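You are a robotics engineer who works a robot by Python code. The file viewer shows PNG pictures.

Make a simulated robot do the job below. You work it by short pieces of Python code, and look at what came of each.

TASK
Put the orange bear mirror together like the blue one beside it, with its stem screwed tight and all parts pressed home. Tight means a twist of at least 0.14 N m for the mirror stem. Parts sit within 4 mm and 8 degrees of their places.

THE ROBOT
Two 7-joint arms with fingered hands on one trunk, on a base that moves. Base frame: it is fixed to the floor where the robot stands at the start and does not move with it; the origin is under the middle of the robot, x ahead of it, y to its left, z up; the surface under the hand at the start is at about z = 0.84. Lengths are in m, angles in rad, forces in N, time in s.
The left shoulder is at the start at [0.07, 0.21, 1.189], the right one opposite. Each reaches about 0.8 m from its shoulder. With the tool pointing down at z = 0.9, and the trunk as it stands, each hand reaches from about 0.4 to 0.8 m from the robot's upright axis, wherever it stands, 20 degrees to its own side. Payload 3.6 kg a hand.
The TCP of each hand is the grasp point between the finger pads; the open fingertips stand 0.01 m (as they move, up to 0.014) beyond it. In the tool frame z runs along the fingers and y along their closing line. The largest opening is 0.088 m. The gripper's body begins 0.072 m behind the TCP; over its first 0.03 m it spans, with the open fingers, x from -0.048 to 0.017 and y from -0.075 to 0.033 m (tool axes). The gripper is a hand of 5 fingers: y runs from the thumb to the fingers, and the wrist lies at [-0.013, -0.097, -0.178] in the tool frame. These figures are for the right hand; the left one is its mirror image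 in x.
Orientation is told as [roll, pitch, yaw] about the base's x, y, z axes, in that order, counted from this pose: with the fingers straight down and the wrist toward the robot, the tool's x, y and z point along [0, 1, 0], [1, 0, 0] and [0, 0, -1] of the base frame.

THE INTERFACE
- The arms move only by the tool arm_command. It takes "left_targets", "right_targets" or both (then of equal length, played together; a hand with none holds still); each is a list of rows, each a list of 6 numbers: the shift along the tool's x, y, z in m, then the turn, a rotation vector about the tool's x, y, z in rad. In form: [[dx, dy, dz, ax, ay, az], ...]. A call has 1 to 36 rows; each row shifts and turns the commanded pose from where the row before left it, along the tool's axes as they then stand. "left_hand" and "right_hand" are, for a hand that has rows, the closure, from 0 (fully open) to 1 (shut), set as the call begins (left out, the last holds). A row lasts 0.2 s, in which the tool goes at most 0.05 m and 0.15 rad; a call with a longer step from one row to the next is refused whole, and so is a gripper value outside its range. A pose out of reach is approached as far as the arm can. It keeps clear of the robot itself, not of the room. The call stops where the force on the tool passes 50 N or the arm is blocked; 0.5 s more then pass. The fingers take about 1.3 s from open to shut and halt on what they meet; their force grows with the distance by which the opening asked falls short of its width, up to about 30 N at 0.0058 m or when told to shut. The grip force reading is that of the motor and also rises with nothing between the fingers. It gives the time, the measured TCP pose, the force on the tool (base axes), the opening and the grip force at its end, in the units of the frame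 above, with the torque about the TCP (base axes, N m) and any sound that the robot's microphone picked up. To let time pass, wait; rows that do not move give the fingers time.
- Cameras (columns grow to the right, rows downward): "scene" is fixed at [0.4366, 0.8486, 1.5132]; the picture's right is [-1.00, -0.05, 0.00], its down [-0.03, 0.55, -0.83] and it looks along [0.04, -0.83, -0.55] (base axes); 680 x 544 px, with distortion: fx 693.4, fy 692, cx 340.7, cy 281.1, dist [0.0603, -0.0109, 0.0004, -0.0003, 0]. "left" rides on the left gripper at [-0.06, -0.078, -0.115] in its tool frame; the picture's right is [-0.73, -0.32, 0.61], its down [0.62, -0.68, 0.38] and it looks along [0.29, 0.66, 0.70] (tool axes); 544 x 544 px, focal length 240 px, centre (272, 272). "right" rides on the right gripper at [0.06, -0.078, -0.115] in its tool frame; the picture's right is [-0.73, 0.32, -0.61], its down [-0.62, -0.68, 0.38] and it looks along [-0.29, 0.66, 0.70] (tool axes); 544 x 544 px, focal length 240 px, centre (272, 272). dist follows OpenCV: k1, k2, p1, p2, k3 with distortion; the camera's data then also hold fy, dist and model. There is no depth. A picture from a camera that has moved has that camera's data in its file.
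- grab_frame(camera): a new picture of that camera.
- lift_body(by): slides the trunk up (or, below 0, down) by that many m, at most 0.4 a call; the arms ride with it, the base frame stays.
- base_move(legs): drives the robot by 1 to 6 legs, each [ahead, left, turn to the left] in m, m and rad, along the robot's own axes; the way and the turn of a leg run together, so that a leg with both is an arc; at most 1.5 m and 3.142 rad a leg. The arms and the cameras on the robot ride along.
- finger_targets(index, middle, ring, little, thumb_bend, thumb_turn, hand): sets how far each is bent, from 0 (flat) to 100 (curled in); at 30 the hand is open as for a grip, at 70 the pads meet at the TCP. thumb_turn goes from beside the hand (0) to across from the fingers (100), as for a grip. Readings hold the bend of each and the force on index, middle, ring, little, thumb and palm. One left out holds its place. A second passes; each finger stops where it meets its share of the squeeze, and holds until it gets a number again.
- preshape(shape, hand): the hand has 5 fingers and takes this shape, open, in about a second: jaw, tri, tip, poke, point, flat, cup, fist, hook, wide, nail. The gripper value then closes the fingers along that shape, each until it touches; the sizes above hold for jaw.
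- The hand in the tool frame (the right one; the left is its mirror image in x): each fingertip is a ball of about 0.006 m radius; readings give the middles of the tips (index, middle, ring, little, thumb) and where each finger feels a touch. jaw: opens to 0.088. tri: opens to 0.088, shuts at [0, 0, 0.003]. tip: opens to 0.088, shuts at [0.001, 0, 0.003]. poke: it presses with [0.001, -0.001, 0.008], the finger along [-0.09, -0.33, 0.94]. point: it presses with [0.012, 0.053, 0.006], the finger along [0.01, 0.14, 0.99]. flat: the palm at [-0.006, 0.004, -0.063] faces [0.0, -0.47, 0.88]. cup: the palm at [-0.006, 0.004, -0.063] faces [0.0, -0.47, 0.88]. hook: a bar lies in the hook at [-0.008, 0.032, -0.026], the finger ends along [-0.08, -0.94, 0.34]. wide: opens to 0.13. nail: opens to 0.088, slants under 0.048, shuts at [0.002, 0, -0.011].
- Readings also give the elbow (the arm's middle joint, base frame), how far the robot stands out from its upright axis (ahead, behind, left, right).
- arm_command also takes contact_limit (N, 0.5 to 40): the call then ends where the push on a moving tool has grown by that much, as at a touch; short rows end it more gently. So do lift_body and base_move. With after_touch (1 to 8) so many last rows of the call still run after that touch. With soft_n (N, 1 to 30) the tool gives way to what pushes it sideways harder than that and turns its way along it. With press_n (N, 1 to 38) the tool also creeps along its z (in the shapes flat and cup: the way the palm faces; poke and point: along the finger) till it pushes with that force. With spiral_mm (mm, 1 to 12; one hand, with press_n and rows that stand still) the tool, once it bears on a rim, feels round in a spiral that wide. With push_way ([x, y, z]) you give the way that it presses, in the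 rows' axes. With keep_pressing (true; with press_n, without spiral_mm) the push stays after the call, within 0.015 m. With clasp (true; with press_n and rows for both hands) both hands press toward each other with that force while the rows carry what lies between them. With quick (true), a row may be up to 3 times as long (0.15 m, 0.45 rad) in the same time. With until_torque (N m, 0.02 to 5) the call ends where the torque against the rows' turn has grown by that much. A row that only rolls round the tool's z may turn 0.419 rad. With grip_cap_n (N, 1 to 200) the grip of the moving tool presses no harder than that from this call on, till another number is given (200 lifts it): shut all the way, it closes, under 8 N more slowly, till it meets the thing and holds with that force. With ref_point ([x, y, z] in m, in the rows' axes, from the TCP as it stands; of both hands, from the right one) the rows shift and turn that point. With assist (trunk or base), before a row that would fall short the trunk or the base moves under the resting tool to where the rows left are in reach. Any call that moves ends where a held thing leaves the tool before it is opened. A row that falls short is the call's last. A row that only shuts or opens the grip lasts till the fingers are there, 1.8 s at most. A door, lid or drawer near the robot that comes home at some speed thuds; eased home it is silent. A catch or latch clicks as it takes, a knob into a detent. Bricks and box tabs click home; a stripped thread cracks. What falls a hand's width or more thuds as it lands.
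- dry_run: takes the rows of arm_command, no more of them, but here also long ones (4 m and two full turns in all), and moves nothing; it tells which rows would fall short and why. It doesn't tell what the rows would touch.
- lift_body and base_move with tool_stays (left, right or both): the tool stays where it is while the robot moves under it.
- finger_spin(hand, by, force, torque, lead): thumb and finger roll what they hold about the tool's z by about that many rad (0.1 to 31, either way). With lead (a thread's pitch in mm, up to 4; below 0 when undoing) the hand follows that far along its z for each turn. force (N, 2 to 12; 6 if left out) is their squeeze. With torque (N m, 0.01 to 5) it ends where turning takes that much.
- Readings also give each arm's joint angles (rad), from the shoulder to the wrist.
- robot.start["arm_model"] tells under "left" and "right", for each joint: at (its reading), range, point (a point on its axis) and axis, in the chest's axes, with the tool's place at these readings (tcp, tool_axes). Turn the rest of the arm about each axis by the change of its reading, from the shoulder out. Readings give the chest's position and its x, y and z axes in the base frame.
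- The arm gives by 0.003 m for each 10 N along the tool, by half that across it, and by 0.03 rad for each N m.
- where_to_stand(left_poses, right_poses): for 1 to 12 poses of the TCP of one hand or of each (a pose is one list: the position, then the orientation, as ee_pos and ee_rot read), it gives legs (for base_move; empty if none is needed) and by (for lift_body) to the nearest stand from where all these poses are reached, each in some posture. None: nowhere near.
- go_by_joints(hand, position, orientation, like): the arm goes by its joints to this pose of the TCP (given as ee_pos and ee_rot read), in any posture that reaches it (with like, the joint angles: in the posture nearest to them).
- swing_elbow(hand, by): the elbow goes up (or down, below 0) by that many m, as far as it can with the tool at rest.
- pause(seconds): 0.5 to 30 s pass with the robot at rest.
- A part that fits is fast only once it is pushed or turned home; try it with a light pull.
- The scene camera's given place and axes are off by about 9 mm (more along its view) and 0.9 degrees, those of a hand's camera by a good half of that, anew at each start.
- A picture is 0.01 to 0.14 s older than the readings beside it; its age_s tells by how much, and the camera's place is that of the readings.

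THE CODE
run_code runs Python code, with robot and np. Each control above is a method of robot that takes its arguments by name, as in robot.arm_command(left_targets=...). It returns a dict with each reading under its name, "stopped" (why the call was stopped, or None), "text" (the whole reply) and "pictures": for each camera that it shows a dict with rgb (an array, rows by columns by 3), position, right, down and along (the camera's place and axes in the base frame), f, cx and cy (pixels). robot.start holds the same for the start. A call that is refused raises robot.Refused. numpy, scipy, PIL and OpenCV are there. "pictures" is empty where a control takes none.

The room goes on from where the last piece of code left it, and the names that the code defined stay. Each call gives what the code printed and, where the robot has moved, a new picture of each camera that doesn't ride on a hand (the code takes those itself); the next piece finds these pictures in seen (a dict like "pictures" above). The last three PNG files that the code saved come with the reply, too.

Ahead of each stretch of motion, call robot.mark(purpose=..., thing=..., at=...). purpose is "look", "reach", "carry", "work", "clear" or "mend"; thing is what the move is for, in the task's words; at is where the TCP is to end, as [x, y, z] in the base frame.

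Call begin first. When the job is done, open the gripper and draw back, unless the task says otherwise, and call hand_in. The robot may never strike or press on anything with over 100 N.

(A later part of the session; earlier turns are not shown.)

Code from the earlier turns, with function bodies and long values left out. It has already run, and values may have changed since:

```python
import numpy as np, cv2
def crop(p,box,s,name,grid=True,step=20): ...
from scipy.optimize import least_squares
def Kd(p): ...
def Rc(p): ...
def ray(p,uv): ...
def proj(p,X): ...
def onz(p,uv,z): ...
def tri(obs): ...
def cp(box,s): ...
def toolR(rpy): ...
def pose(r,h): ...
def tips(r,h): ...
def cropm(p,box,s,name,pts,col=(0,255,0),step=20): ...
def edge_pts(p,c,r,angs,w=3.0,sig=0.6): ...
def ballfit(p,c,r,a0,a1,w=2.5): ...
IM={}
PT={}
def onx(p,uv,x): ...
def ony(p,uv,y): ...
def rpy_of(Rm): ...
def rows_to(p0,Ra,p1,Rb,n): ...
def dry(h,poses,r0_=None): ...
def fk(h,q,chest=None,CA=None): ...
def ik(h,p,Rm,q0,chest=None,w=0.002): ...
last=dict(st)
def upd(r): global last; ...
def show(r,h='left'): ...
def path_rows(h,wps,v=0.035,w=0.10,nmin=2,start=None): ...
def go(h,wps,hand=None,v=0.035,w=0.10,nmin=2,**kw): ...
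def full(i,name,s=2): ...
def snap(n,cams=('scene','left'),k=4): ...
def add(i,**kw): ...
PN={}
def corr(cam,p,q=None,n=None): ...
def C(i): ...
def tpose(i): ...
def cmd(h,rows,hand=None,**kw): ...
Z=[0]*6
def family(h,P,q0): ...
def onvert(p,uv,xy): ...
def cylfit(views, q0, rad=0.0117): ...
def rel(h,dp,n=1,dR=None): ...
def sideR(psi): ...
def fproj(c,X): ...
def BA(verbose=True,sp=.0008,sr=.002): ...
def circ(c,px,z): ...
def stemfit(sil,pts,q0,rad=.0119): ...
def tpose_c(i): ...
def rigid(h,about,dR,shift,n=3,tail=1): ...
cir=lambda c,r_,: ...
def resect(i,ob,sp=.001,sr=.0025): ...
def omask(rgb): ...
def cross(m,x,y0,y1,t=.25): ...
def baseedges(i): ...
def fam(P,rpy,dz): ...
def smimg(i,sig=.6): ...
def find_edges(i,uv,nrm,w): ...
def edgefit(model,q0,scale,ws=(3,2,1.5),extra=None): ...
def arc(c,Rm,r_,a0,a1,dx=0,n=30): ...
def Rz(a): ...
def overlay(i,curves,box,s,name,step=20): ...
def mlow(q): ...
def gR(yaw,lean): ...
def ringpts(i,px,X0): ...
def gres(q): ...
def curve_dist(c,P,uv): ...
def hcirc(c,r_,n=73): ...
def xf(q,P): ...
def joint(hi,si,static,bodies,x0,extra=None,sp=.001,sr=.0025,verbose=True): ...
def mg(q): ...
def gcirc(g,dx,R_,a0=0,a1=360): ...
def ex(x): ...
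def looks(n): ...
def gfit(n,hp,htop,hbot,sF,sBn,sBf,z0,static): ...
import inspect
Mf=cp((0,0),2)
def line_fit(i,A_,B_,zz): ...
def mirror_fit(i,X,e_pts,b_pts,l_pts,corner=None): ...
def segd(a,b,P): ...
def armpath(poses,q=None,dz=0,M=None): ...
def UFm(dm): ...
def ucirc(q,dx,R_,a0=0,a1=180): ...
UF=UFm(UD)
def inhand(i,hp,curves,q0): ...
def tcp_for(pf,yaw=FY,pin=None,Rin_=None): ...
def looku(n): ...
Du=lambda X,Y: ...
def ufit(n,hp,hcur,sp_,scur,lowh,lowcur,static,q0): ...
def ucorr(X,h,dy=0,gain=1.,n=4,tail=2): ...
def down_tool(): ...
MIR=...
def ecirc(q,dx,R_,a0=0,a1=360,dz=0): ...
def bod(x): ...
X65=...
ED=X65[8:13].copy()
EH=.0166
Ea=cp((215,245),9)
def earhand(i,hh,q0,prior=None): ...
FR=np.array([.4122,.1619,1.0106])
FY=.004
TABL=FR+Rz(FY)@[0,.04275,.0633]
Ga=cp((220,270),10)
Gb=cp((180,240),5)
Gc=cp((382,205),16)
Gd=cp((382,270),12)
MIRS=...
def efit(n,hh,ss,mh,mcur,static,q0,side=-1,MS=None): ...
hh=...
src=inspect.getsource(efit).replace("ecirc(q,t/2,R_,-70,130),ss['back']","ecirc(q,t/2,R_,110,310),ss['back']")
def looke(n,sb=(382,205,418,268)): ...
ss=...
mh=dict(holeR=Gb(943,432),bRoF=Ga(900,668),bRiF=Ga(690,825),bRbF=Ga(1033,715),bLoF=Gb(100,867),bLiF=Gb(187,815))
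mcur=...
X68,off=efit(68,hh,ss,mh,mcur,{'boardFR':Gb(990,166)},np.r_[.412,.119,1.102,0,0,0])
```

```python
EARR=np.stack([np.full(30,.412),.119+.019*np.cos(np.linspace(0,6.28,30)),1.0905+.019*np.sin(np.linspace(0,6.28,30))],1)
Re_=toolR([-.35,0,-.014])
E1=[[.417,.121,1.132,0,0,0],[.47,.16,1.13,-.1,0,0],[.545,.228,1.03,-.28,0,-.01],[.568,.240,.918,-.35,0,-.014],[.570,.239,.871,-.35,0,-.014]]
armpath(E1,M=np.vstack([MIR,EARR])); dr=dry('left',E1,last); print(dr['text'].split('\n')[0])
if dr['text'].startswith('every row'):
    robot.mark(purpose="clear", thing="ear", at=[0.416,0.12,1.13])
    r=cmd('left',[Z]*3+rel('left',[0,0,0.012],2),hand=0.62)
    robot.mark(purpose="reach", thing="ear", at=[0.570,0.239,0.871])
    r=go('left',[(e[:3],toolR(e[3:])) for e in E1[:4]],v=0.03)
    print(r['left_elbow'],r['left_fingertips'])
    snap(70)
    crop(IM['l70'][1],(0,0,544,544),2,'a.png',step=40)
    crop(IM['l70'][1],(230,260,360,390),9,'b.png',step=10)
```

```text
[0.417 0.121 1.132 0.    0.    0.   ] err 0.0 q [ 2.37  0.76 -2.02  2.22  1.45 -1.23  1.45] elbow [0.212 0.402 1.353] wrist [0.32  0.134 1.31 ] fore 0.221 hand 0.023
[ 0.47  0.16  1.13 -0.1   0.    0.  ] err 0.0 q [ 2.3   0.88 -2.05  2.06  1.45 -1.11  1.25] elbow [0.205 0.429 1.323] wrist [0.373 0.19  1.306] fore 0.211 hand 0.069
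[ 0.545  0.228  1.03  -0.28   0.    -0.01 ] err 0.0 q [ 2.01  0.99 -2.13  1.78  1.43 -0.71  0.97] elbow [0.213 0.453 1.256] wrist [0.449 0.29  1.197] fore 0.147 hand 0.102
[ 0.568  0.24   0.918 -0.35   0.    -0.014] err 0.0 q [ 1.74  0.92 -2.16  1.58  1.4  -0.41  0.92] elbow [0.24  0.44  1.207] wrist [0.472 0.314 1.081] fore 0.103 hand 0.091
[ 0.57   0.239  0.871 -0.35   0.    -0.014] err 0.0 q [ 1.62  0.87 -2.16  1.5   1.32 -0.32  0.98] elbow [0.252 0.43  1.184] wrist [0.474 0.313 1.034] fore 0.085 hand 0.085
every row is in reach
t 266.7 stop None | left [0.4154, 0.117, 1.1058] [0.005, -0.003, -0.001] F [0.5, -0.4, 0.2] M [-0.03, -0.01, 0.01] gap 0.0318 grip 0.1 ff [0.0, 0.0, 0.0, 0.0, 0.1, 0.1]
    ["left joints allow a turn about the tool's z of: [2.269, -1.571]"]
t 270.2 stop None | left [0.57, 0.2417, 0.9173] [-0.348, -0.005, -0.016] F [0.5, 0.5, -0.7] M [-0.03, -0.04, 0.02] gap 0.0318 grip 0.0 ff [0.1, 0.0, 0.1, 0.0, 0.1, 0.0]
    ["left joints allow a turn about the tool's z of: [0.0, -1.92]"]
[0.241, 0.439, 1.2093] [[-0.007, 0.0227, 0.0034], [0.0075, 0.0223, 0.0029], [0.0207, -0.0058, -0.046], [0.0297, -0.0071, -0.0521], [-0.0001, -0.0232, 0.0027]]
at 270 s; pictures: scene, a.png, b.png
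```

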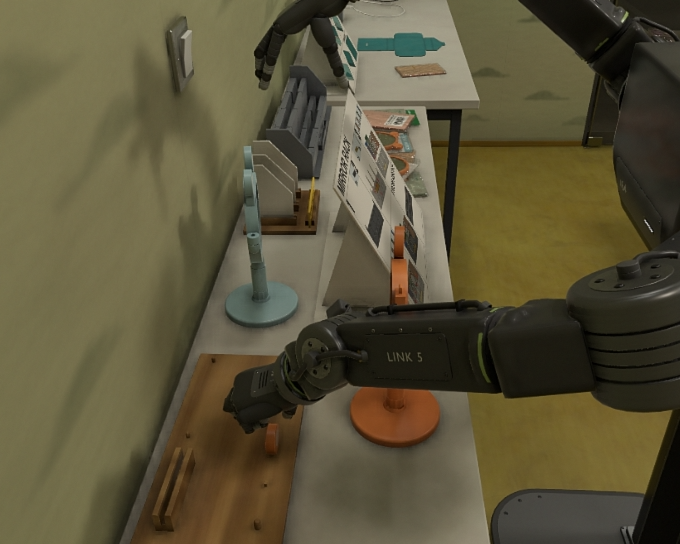

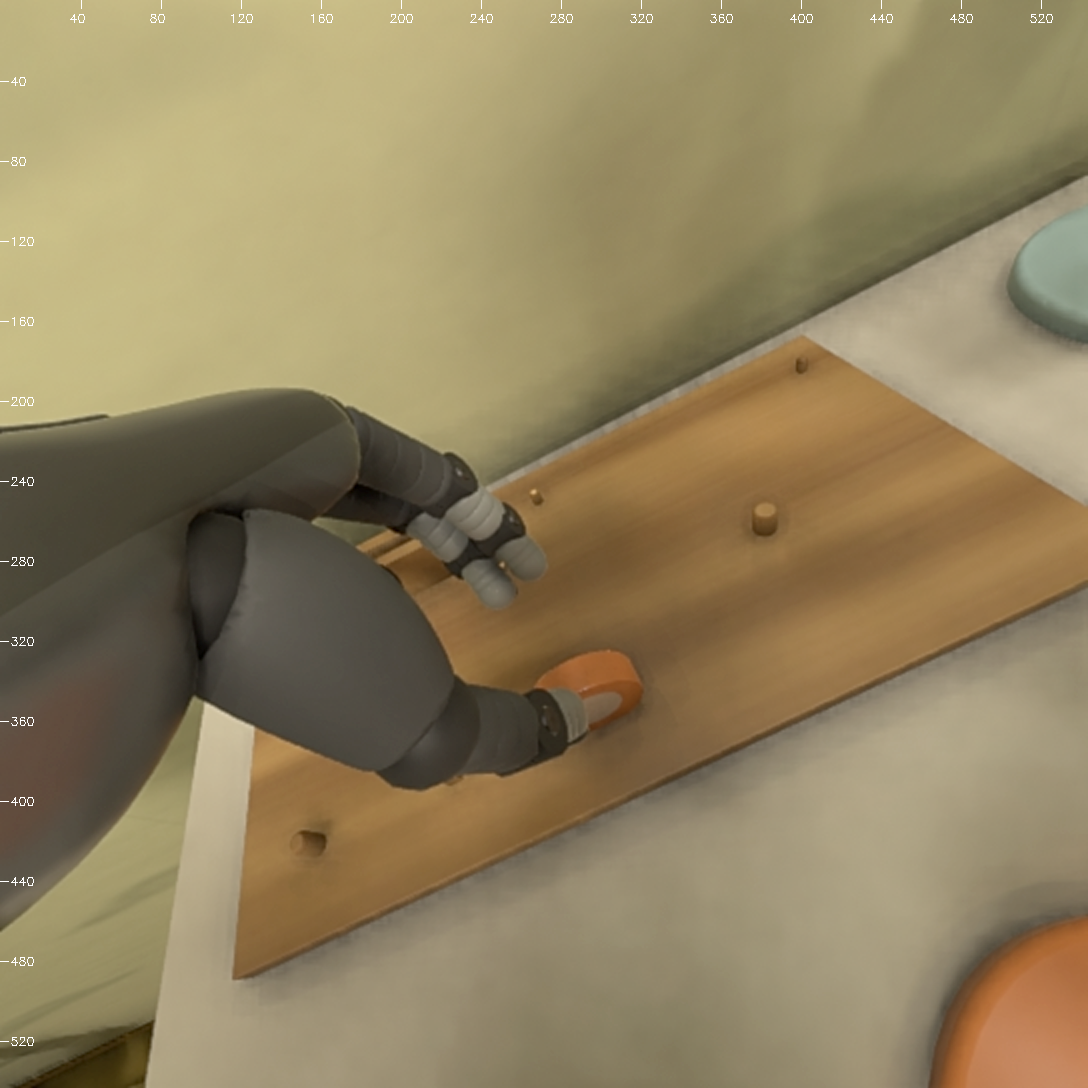

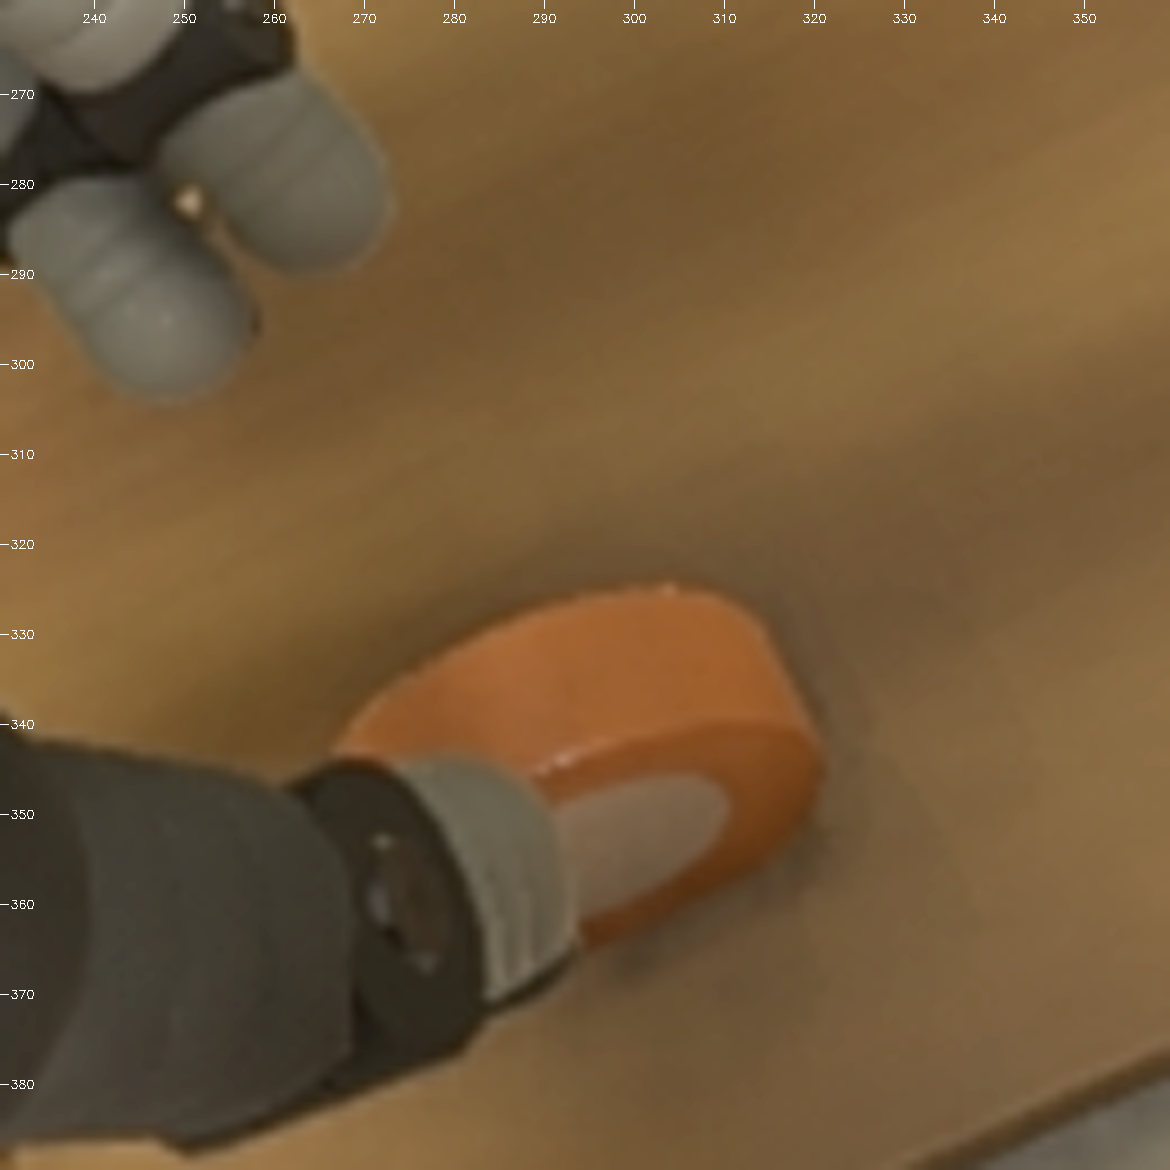

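```python
Hb=cp((230,260),9)
hh1=dict(back=[Hb(*u) for u in[(340,745),(420,668),(520,617),(640,587),(730,600)]],front=[Hb(*u) for u in[(560,768),(660,733),(750,721),(808,740),(822,780),(790,845)]],lt=[Hb(*u) for u in[(570,801),(660,774),(720,783),(728,815),(690,862),(600,910)]],flat=[Hb(*u) for u in[(640,928),(720,888)]])
R_,t,rl,dzl,dxl=ED; qe1=np.r_[X65[4:7],0,0,X65[7]]
def res(n):
    c_=corr(*IM['l70'],n=n)
    return np.r_[n[:3]/.0012,n[3:]/.003,np.r_[curve_dist(c_,ecirc(qe1,t/2,R_,-20,200),np.array(hh1['back'])),curve_dist(c_,ecirc(qe1,-t/2,R_),np.array(hh1['front'])),curve_dist(c_,ecirc(qe1,-t/2-dxl,rl,dz=dzl),np.array(hh1['lt'])),fproj(c_,PT['boardFL'])-Mf(236,976)]/.5]
f=least_squares(res,np.zeros(6),x_scale=.001,loss='soft_l1'); PN['l70']=f.x; print(f.x,np.round(f.fun[6:]*.5,1))
pc,Rcc=tpose_c('l70'); print(pc,rpy_of(Rcc))
pm,Rm=pose(last,'left'); tgt=np.array([.5695,.2385,.871]); dp=tgt-pc; print(dp)
if np.abs(dp[:2]).max()<.006:
    r=go('left',[(pm+[dp[0],dp[1],-.02],None),(pm+dp,None)],v=0.008,contact_limit=5)
    if r['stopped'] is None:
        r=cmd('left',[Z]*8,hand=1.0,grip_cap_n=12)
    print(r['left_fingertips'],r['left_elbow'])
    snap(71)
    crop(IM['l71'][1],(215,245,345,365),9,'a.png',step=10)
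```

```text
[ 0.0001 -0.0007 -0.0024 -0.0005  0.0001  0.0019] [ 0.3 -0.1 -0.2 -0.3 -0.1  0.5  0.3 -0.   0.3  0.5 -0.2  0.2 -0.1 -0.1  0.   0.1  0.4 -0.2 -0.1]
[0.5697 0.2409 0.9193] [-0.3495 -0.0063 -0.0173]
[-0.0002 -0.0024 -0.0483]
t 272.7 stop None | left [0.5675, 0.2394, 0.871] [-0.348, -0.005, -0.016] F [0.1, -0.9, -0.7] M [0.0, 0.02, -0.01] gap 0.0318 grip 0.0 ff [0.1, 0.1, 0.0, 0.0, 0.1, 0.1]
    ["left joints allow a turn about the tool's z of: [0.0, -1.92]"]
t 275.5 stop None | left [0.5675, 0.2394, 0.8708] [-0.346, -0.002, -0.018] F [-0.5, -0.3, -0.6] M [0.02, -0.02, -0.03] gap 0.0051 grip 12.3 ff [6.5, 5.8, 0.0, 0.0, 12.2, 0.0]
    ['left_mean force: [0.01, 0.0, 0.03]', 'left_touch: [[-0.0069, 0.0051, 0.0043], [0.0068, 0.0062, 0.0029], -, -, [0.0, -0.0055, 0.0027]]', 'right_mean force: [0.04, -0.1, 0.09]', "left joints allow a turn about the tool's z of: [0.0, -1.92]"]
[[-0.0071, 0.0086, 0.0041], [0.007, 0.0105, 0.0035], [0.0207, -0.005, -0.0543], [0.0316, -0.0049, -0.0587], [0.0005, -0.0101, 0.0027]] [0.2482, 0.4339, 1.183]
at 276 s; pictures: scene, a.png
```

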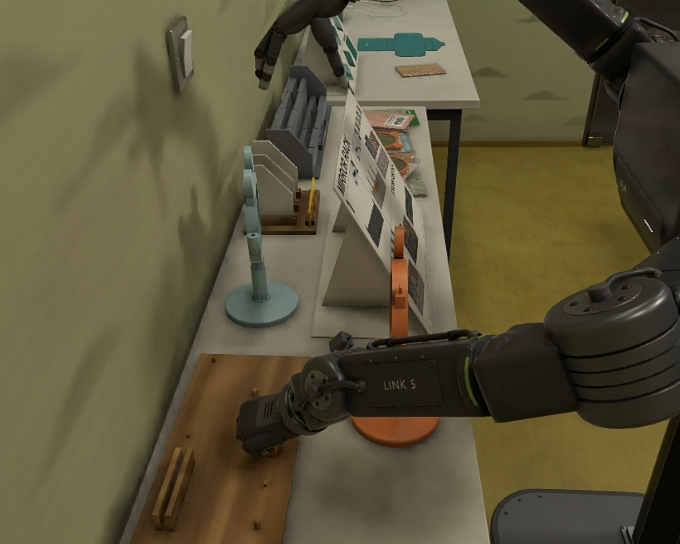

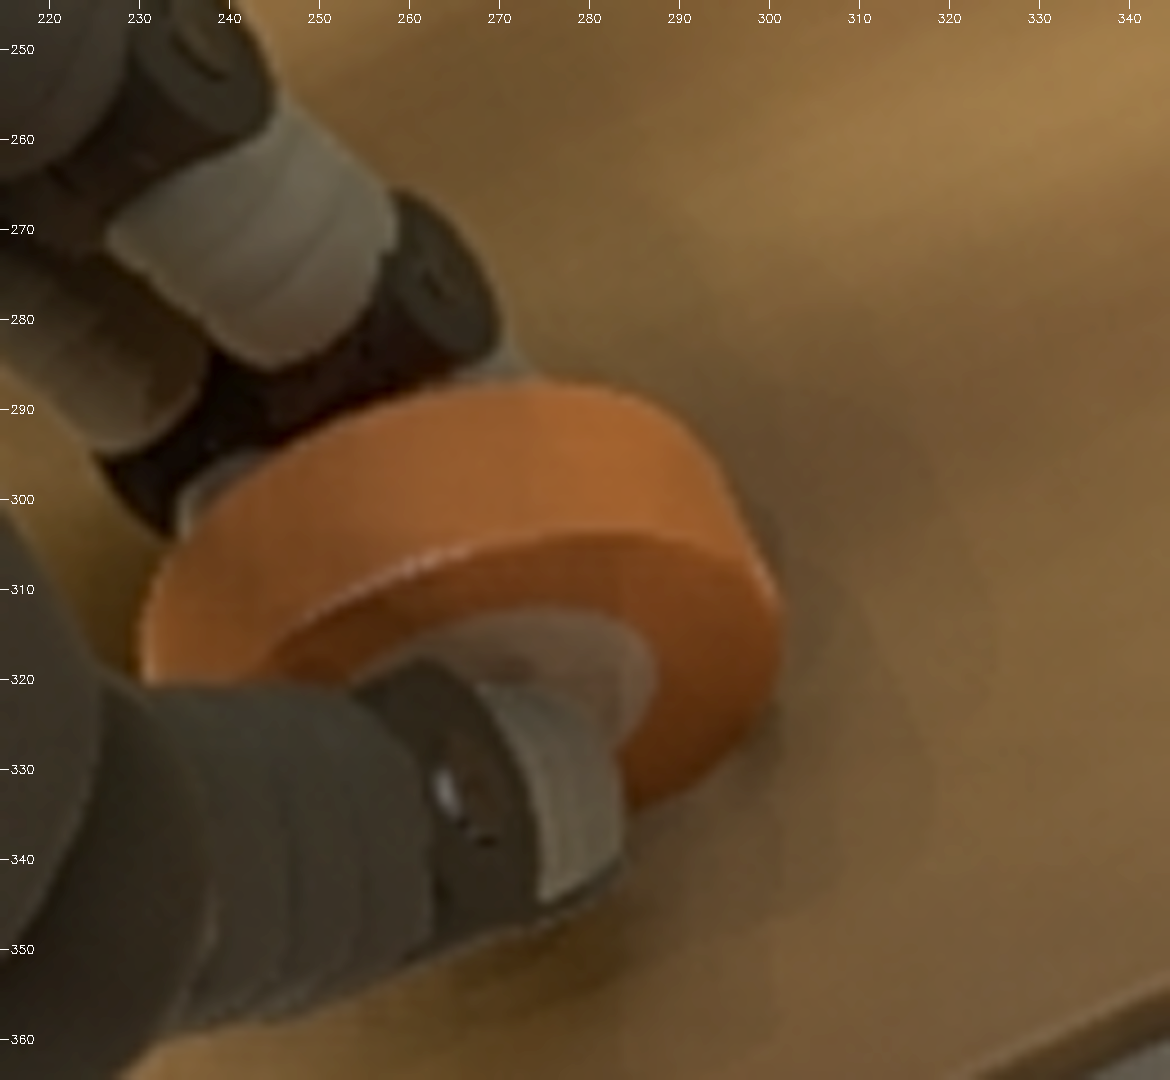

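```python
hh=dict(back=[Ea(*u) for u in[(140,640),(170,560),(260,462),(400,400),(540,380),(650,403)]],front=[Ea(*u) for u in[(270,650),(380,580),(500,542),(630,531),(730,556),(783,620),(770,700),(680,790)]],lt=[Ea(*u) for u in[(380,662),(460,622),(550,607),(630,625),(657,675),(635,730)]])
q71,pin,Rin=earhand('l71',hh,np.r_[X65[4:7],0,0,-.014])
pm,Rm=pose(last,'left')
Rh=toolR([-.348,0,FY]); ph=TABL+[0,0,EH+.0145]-Rh@np.array([0.0005,0.0003,.0035]); print(ph)
P1=[[.567,.24,.95,-.348,0,-.015],[.55,.235,1.05,-.348,0,0],[.48,.212,1.122,-.348,0,FY],[.428,.207,1.12,-.348,0,FY],list(ph)+[-.348,0,FY]]
armpath(P1,M=np.vstack([MIR,EARR])); dr=dry('left',P1,last); print(dr['text'].split('\n')[0])
if dr['text'].startswith('every row'):
    robot.mark(purpose="carry", thing="ear", at=[float(v) for v in ph-[0,0,.0145]])
    r=cmd('left',rel('left',[0,0,0.005],2)+rel('left',[0,0,0.012],2),contact_limit=6)
    if r['stopped'] is None:
        r=go('left',[(e[:3],toolR(e[3:])) for e in P1],v=0.028)
    snap(72); looke(72,(382,245,418,315))
```

```text
res [[0.0, 0.4, -0.4, -0.1, 0.0, 0.0], [-0.3, -0.6, -0.3, -0.1, 0.0, 0.1, -0.0, 0.7], [0.9, 0.4, 0.4, 0.1, -0.1, -0.4], [-0.0, 0.1, -0.2]]
sd [0.0004 0.0001 0.0006 0.0332 0.0099 0.0104]
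pose [ 0.5709  0.24    0.8651 -0.0045  0.0074 -0.0294] in tool [0.0009 0.0018 0.0043]
[0.4117 0.2054 1.1085]
[ 0.567  0.24   0.95  -0.348  0.    -0.015] err 0.0 q [ 1.78  0.96 -2.1   1.62  1.45 -0.5   0.87] elbow [0.23  0.446 1.214] wrist [0.471 0.314 1.113] fore 0.123 hand 0.099
[ 0.55   0.235  1.05  -0.348  0.     0.   ] err 0.0 q [ 1.98  1.03 -2.04  1.74  1.54 -0.73  0.87] elbow [0.205 0.459 1.248] wrist [0.453 0.307 1.213] fore 0.17 hand 0.116
[ 0.48   0.212  1.122 -0.348  0.     0.004] err 0.0 q [ 2.18  1.15 -1.98  2.01  1.53 -0.96  1.04] elbow [0.165 0.478 1.265] wrist [0.383 0.284 1.285] fore 0.219 hand 0.079
[ 0.428  0.207  1.12  -0.348  0.     0.004] err 0.0 q [ 2.24  1.27 -1.97  2.22  1.49 -1.03  1.14] elbow [0.135 0.494 1.251] wrist [0.331 0.279 1.283] fore 0.228 hand 0.04
[ 0.412  0.205  1.108 -0.348  0.     0.004] err 0.0 q [ 2.23  1.31 -1.98  2.29  1.44 -1.03  1.18] elbow [0.125 0.499 1.243] wrist [0.315 0.277 1.271] fore 0.224 hand 0.025
every row is in reach
t 277.1 stop None | left [0.5677, 0.2405, 0.888] [-0.346, -0.002, -0.018] F [1.2, 0.3, -0.2] M [-0.01, -0.01, -0.01] gap 0.0051 grip 12.5 ff [6.7, 5.7, 0.0, 0.1, 12.3, 0.1]
    ['left_touch: [[-0.0068, 0.0064, 0.0037], [0.0071, 0.0062, 0.0028], -, -, [-0.0003, -0.0058, 0.0033]]', "left joints allow a turn about the tool's z of: [0.0, -1.92]"]
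t 280.7 stop None | left [0.4137, 0.203, 1.1086] [-0.35, 0.002, 0.004] F [0.6, 0.2, -0.3] M [0.0, 0.0, 0.03] gap 0.005 grip 12.0 ff [6.4, 5.8, 0.1, 0.0, 12.1, 0.0]
    ['left_touch: [[-0.0074, 0.0061, 0.0036], [0.0064, 0.0059, 0.0031], -, -, [-0.0002, -0.0062, 0.0031]]', "left joints allow a turn about the tool's z of: [2.094, -1.745]"]
at 281 s; pictures: scene, a.png, c.png, b.png
```

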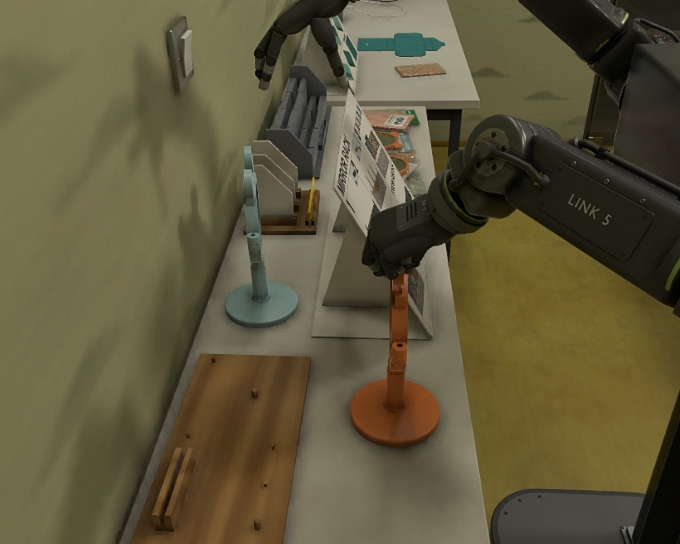

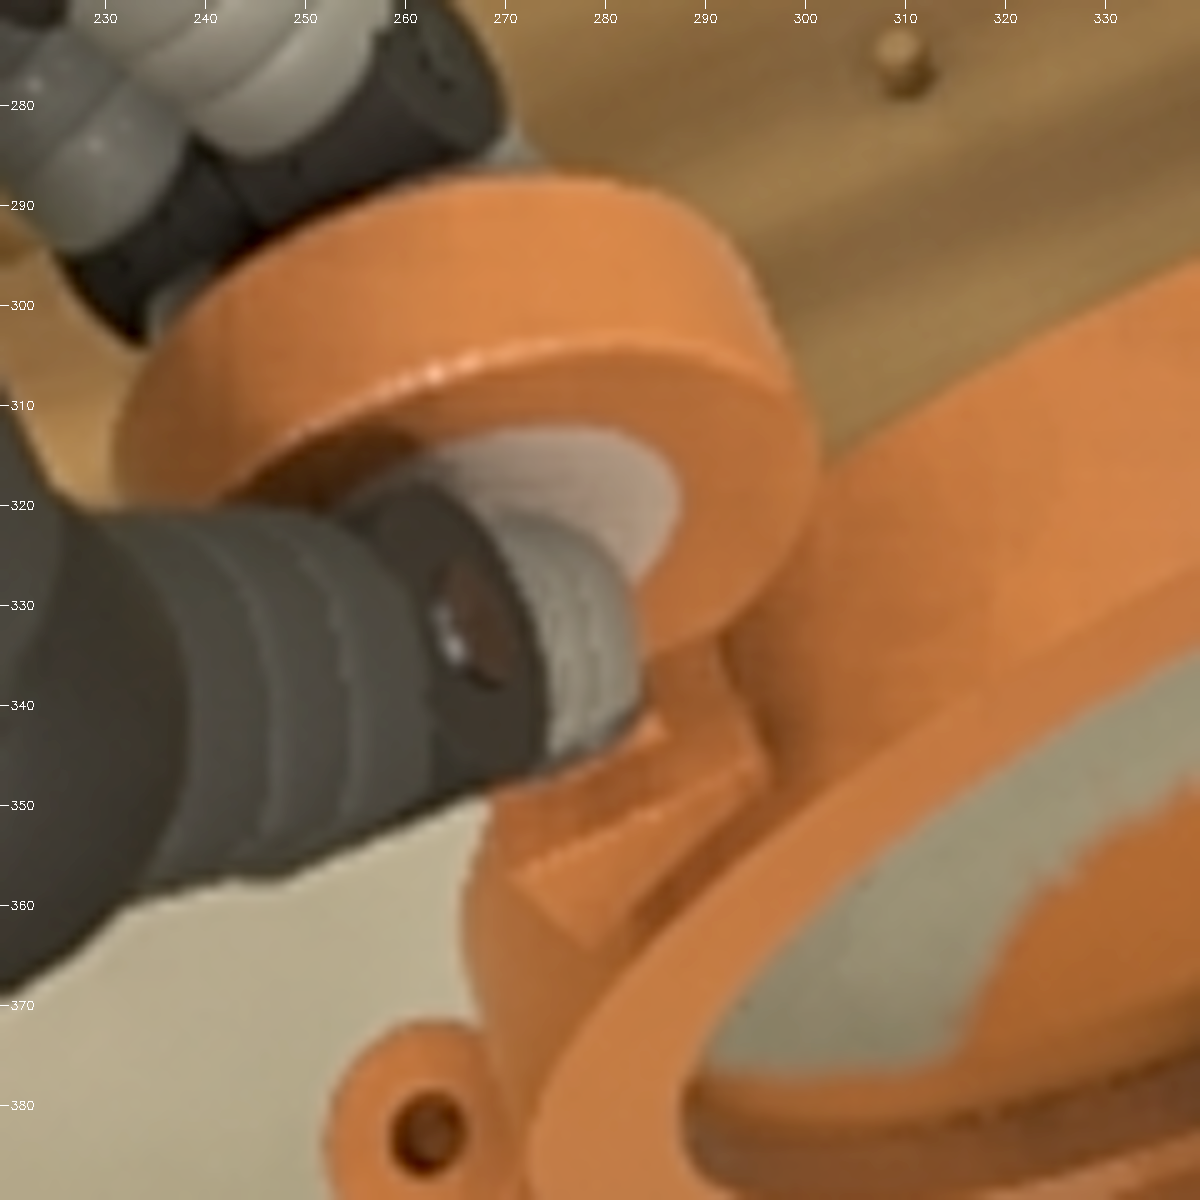

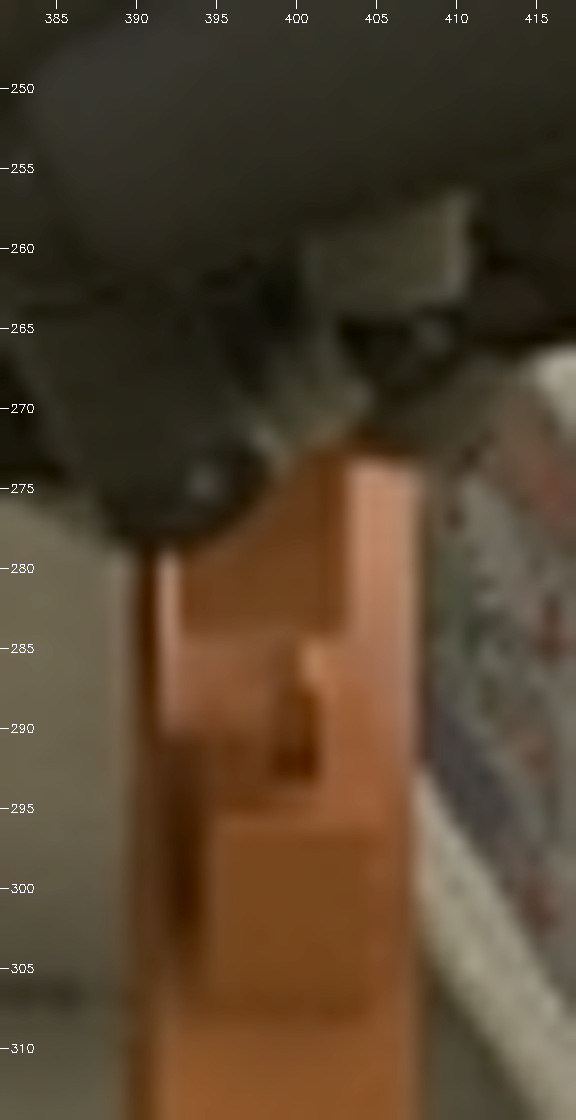

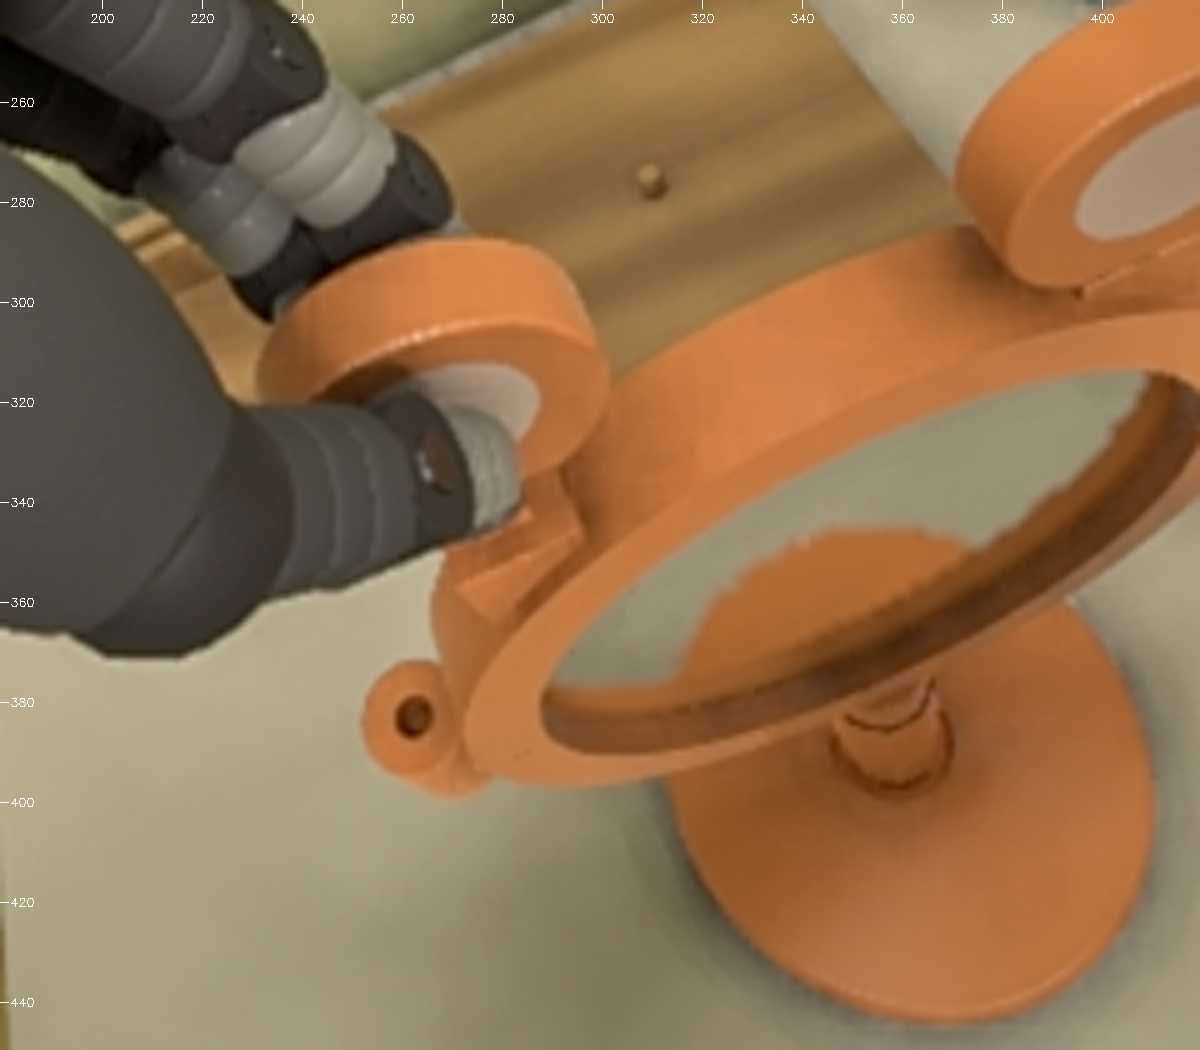

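```python
Ge=cp((382,245),16)
MIRL={k:v for k,v in MIRS.items() if not k.startswith('bR')}
hh=dict(back=[Ga(*u) for u in[(111,470),(140,372),(240,262),(390,195),(540,173),(660,195)]],front=[Ga(*u) for u in[(250,478),(360,404),(500,358),(640,345),(750,370),(820,445),(805,540),(680,650)]],lt=[Ga(*u) for u in[(450,440),(560,424),(645,444),(681,495),(660,555)]])
ss=dict(back=[Ge(176,570),Ge(176,610)],front=[Ge(348,490),Ge(347,560),Ge(345,610)],bot=Ge(262,638))
mh=dict(holeL=Ga(428,1132),bLoF=Ga(512,880),bLiF=Ga(765,765),bLbF=Ga(590,950),tLiF=Ga(667,735),bRiF=Gb(1083,291))
mcur=[(-.0089,.0575,[Gb(*u) for u in[(540,710),(580,635),(700,535),(850,443),(1000,390),(1140,370),(1160,500),(1050,585),(880,680),(720,738),(600,753)]]),(-.0089,.0695,[Gb(*u) for u in[(464,725),(500,645),(600,548),(800,425),(1000,345),(1170,311),(520,779),(620,784)]])]
X72,off=efit(72,hh,ss,mh,mcur,{},np.r_[.414,.205,1.104,0,0,0],side=1,MS=MIRL)
q=X72[5:11]; R_,t,rl,dzl,dxl=ED; qm=np.r_[X72[:3],0,X72[4],X72[3]]
overlay('l72',[ecirc(q,t/2,R_),ecirc(q,-t/2,R_),ecirc(q,-t/2-dxl,rl,dz=dzl)]+[xf(qm,v) for v in UF.values()],(220,270,340,390),10,'a.png');None
```

```text
cam [ 0.001   0.001  -0.0014 -0.0024 -0.0007  0.0012] 
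res [[0.2, 0.0], [0.1, -0.5], [-0.9, -0.6], [0.1, -0.1], [-0.1, -0.7], [-0.4, -0.3], [-0.2, 0.4], [0.4, -0.3], [-0.1, -0.2], [0.3, -0.1], [-0.3, 0.0], [0.1, 0.4, 0.5, -0.9, -0.1, -0.0, -1.0, 0.1, 0.2, 0.2, 0.2], [-0.2, -0.7, -1.1, -0.7, -0.1, -0.2, 0.5, -0.7], [0.6, 0.8, -0.3, -0.1, 0.0, 0.3], [0.4, -0.3, -0.2, -0.0, 0.3, 0.5, -0.1, 0.6], [-0.2, -0.0, 0.1, 0.0, -0.1], [0.2, 0.1], [0.1, 0.1, 0.1], [-0.2, 0.7], [0.3, -0.1, 0.0, 0.1, -0.0, 0.0]]
sd [0.0002 0.0003 0.0003 0.0022 0.003  0.0002 0.0004 0.0006 0.0192 0.0092 0.0104]
mirror [ 0.4122  0.1618  1.0109  0.0045 -0.0005] ear [ 0.4147  0.2023  1.1049  0.      0.0087 -0.025 ] rot deg [ 0.0007  0.5302 -1.6868]
foot - block top [ 0.0025 -0.0023  0.0141] centre [ 0.0027 -0.0023  0.0307]
at 281 s; pictures: a.png
```

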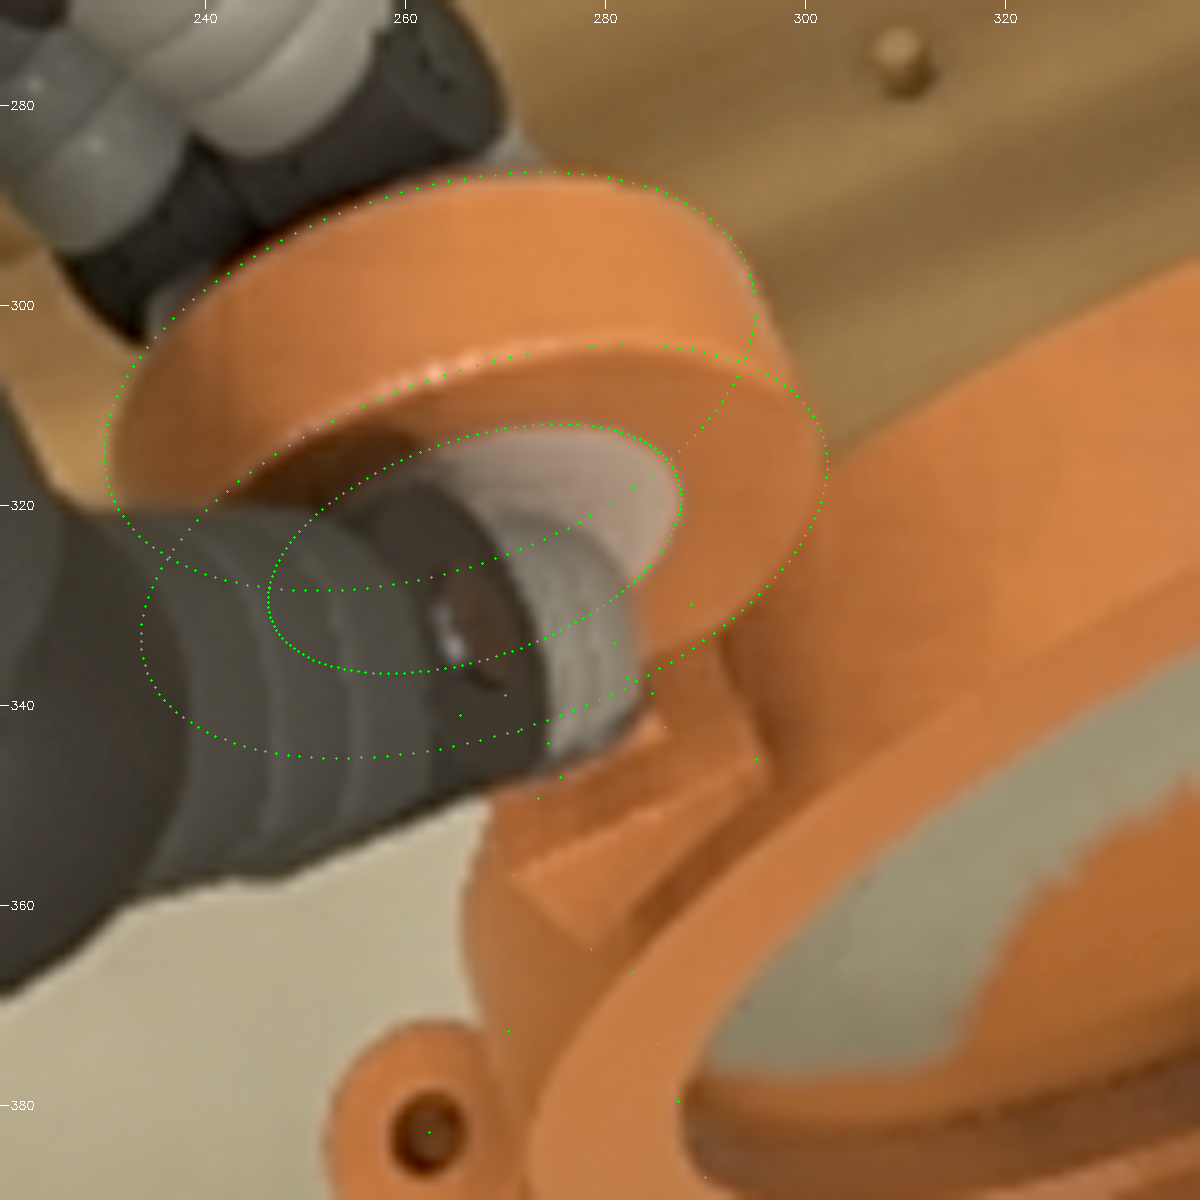

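```python
pc,_=tpose_c('l72'); pm,Rm=pose(last,'left')
r=cmd('left',rigid('left',X72[5:8]+pm-pc,[0,0,.022],[-.0022,.0021,-.003],4,2),contact_limit=3)
snap(73); looke(73,(382,245,418,315))
```

```text
t 282.0 stop None | left [0.4104, 0.2072, 1.1035] [-0.353, 0.005, 0.027] F [0.4, -0.7, -0.1] M [0.01, 0.02, -0.01] gap 0.005 grip 11.7 ff [6.4, 5.7, 0.0, 0.0, 12.2, 0.1]
    ['left_mean force: [-0.1, -0.14, -0.14]', 'left_touch: [[-0.0065, 0.0061, 0.0045], [0.0069, 0.0062, 0.0036], -, -, [-0.0009, -0.0058, 0.0031]]', 'right_mean force: [-0.05, -0.02, -0.12]', "left joints allow a turn about the tool's z of: [2.094, -1.745]"]
at 282 s; pictures: scene, a.png, c.png, b.png
```

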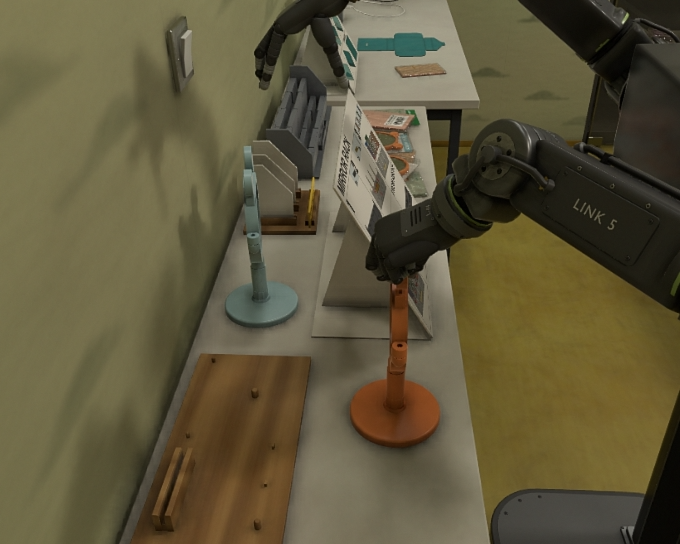

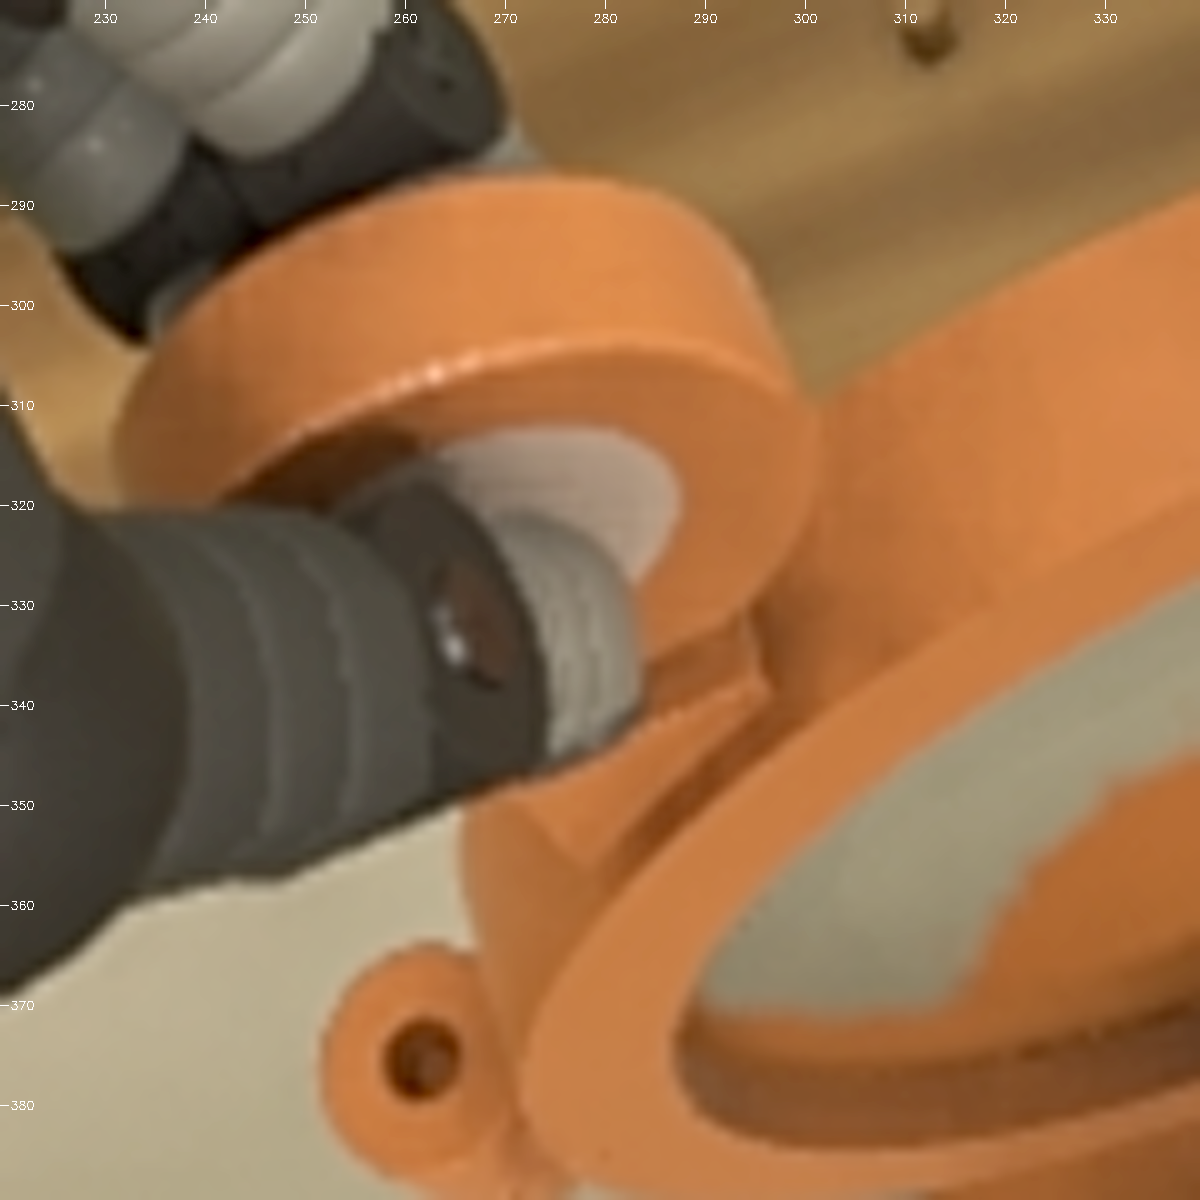

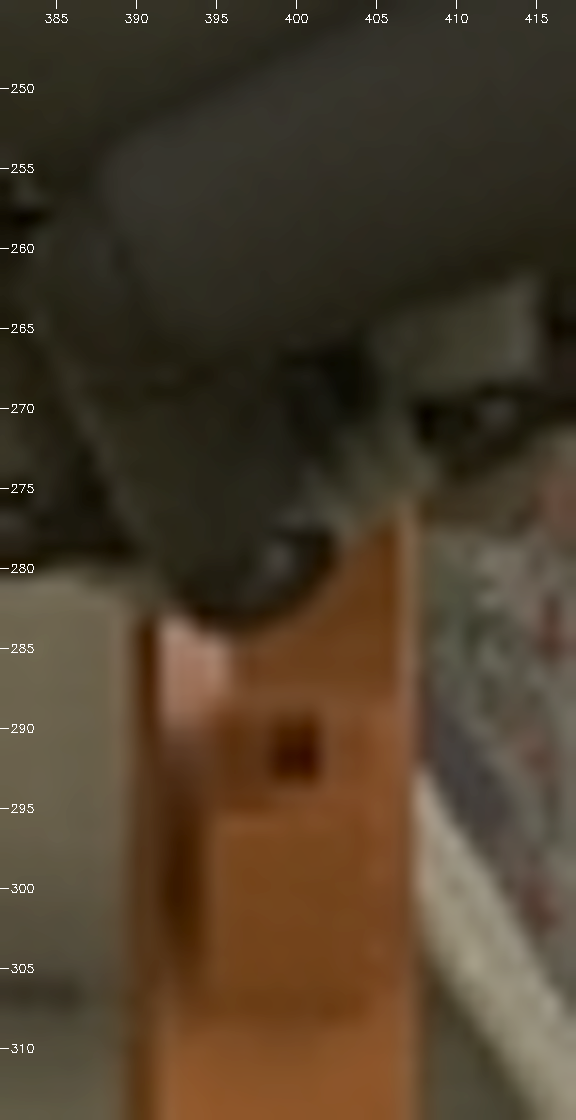

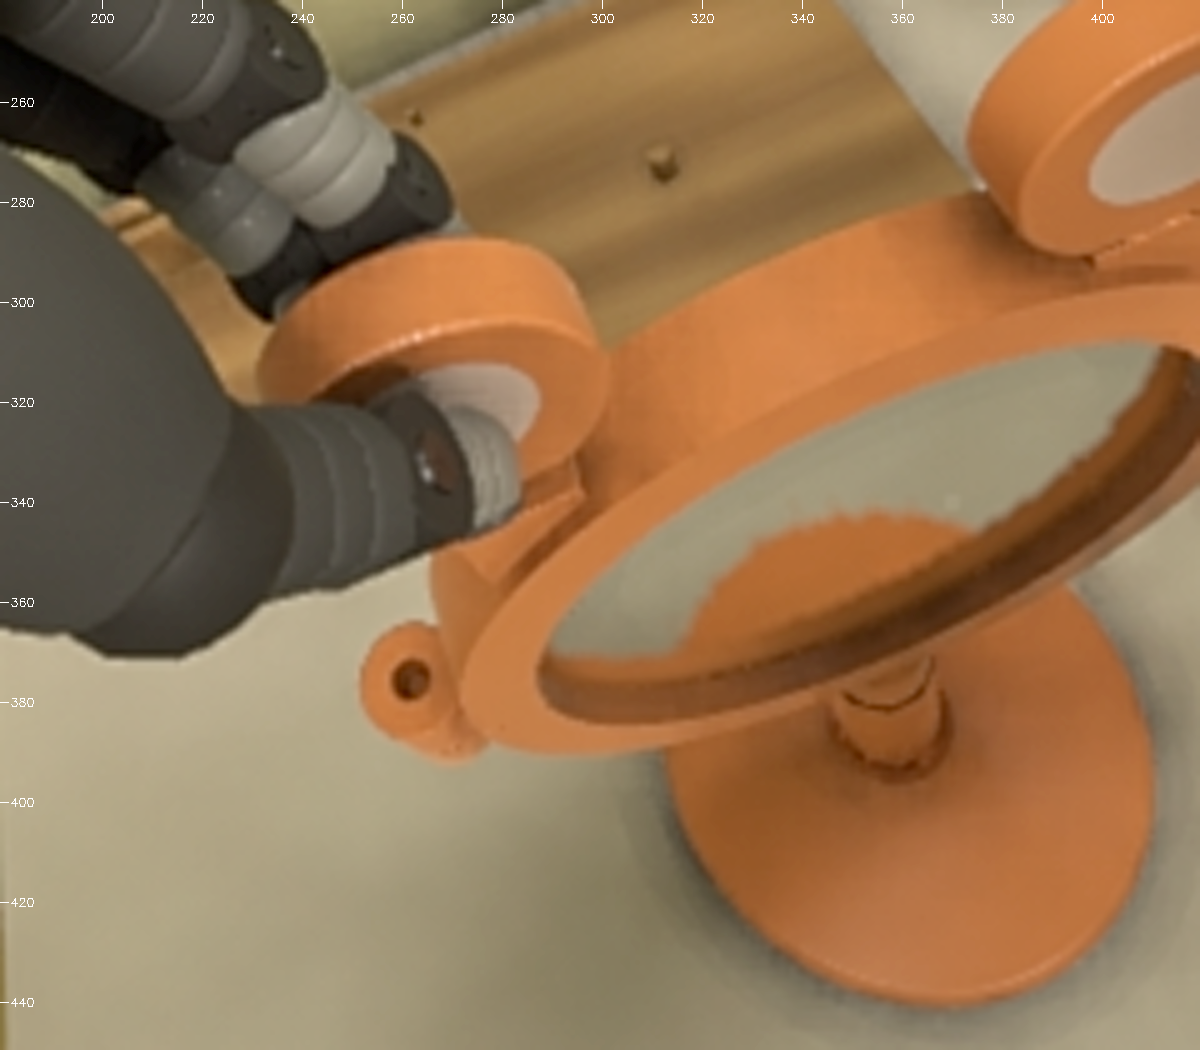

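```python
ss=dict(back=[Ge(232,660),Ge(232,685)],front=[Ge(403,550),Ge(402,620),Ge(398,675)],bot=Ge(315,703))
mh=dict(holeL=Ga(423,1060),bLiF=Ga(763,687),bLbF=Ga(588,870),bRiF=Gb(1095,260))
mcur=[(-.0089,.0575,[Gb(*u) for u in[(537,680),(578,604),(700,502),(850,412),(1000,361),(1140,341),(1160,485),(1050,567),(880,657),(720,711),(600,723)]]),(-.0089,.0695,[Gb(*u) for u in[(460,690),(500,605),(600,513),(800,392),(1000,315),(1170,281),(520,748),(620,754)]])]
X73,off=efit(73,hh,ss,mh,mcur,{},np.r_[.412,.205,1.101,0,0,0],side=1,MS=MIRL)
```

```text
cam [-0.0003  0.     -0.002  -0.0009 -0.0006  0.    ] 
res [[0.1, -0.1], [-0.5, -0.8], [0.1, 0.1], [-0.3, -0.6], [-0.2, 0.4], [0.5, -0.3], [0.0, -0.1], [0.4, -0.1], [-0.2, 0.1], [-0.0, 1.0, 0.9, -0.6, -0.0, -0.2, -0.5, 0.3, 0.3, 0.2, 0.0], [-0.4, -0.6, -0.4, -0.3, 0.1, -0.4, 0.2, -0.6], [0.7, 0.9, -0.2, -0.1, 0.1, 0.3], [0.5, -0.3, -0.2, -0.0, 0.3, 0.5, 0.0, 0.8], [-0.2, -0.0, 0.1, 0.0, -0.0], [-0.2, -0.2], [0.0, 0.1, -0.1], [-0.1, 0.7], [0.1, -0.3, -0.0, -0.0, -0.1, 0.0]]
sd [0.0002 0.0004 0.0003 0.0021 0.0028 0.0002 0.0004 0.0006 0.0193 0.0093 0.0104]
mirror [ 0.4122  0.1616  1.0107  0.0037 -0.0034] ear [ 0.4111  0.2047  1.1011  0.0002  0.0141 -0.005 ] rot deg [ 0.0114  0.9989 -0.4984]
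foot - block top [-0.0009  0.0003  0.0105] centre [-0.0007  0.0003  0.0271]
at 282 s; pictures: none, as the robot has not moved
```

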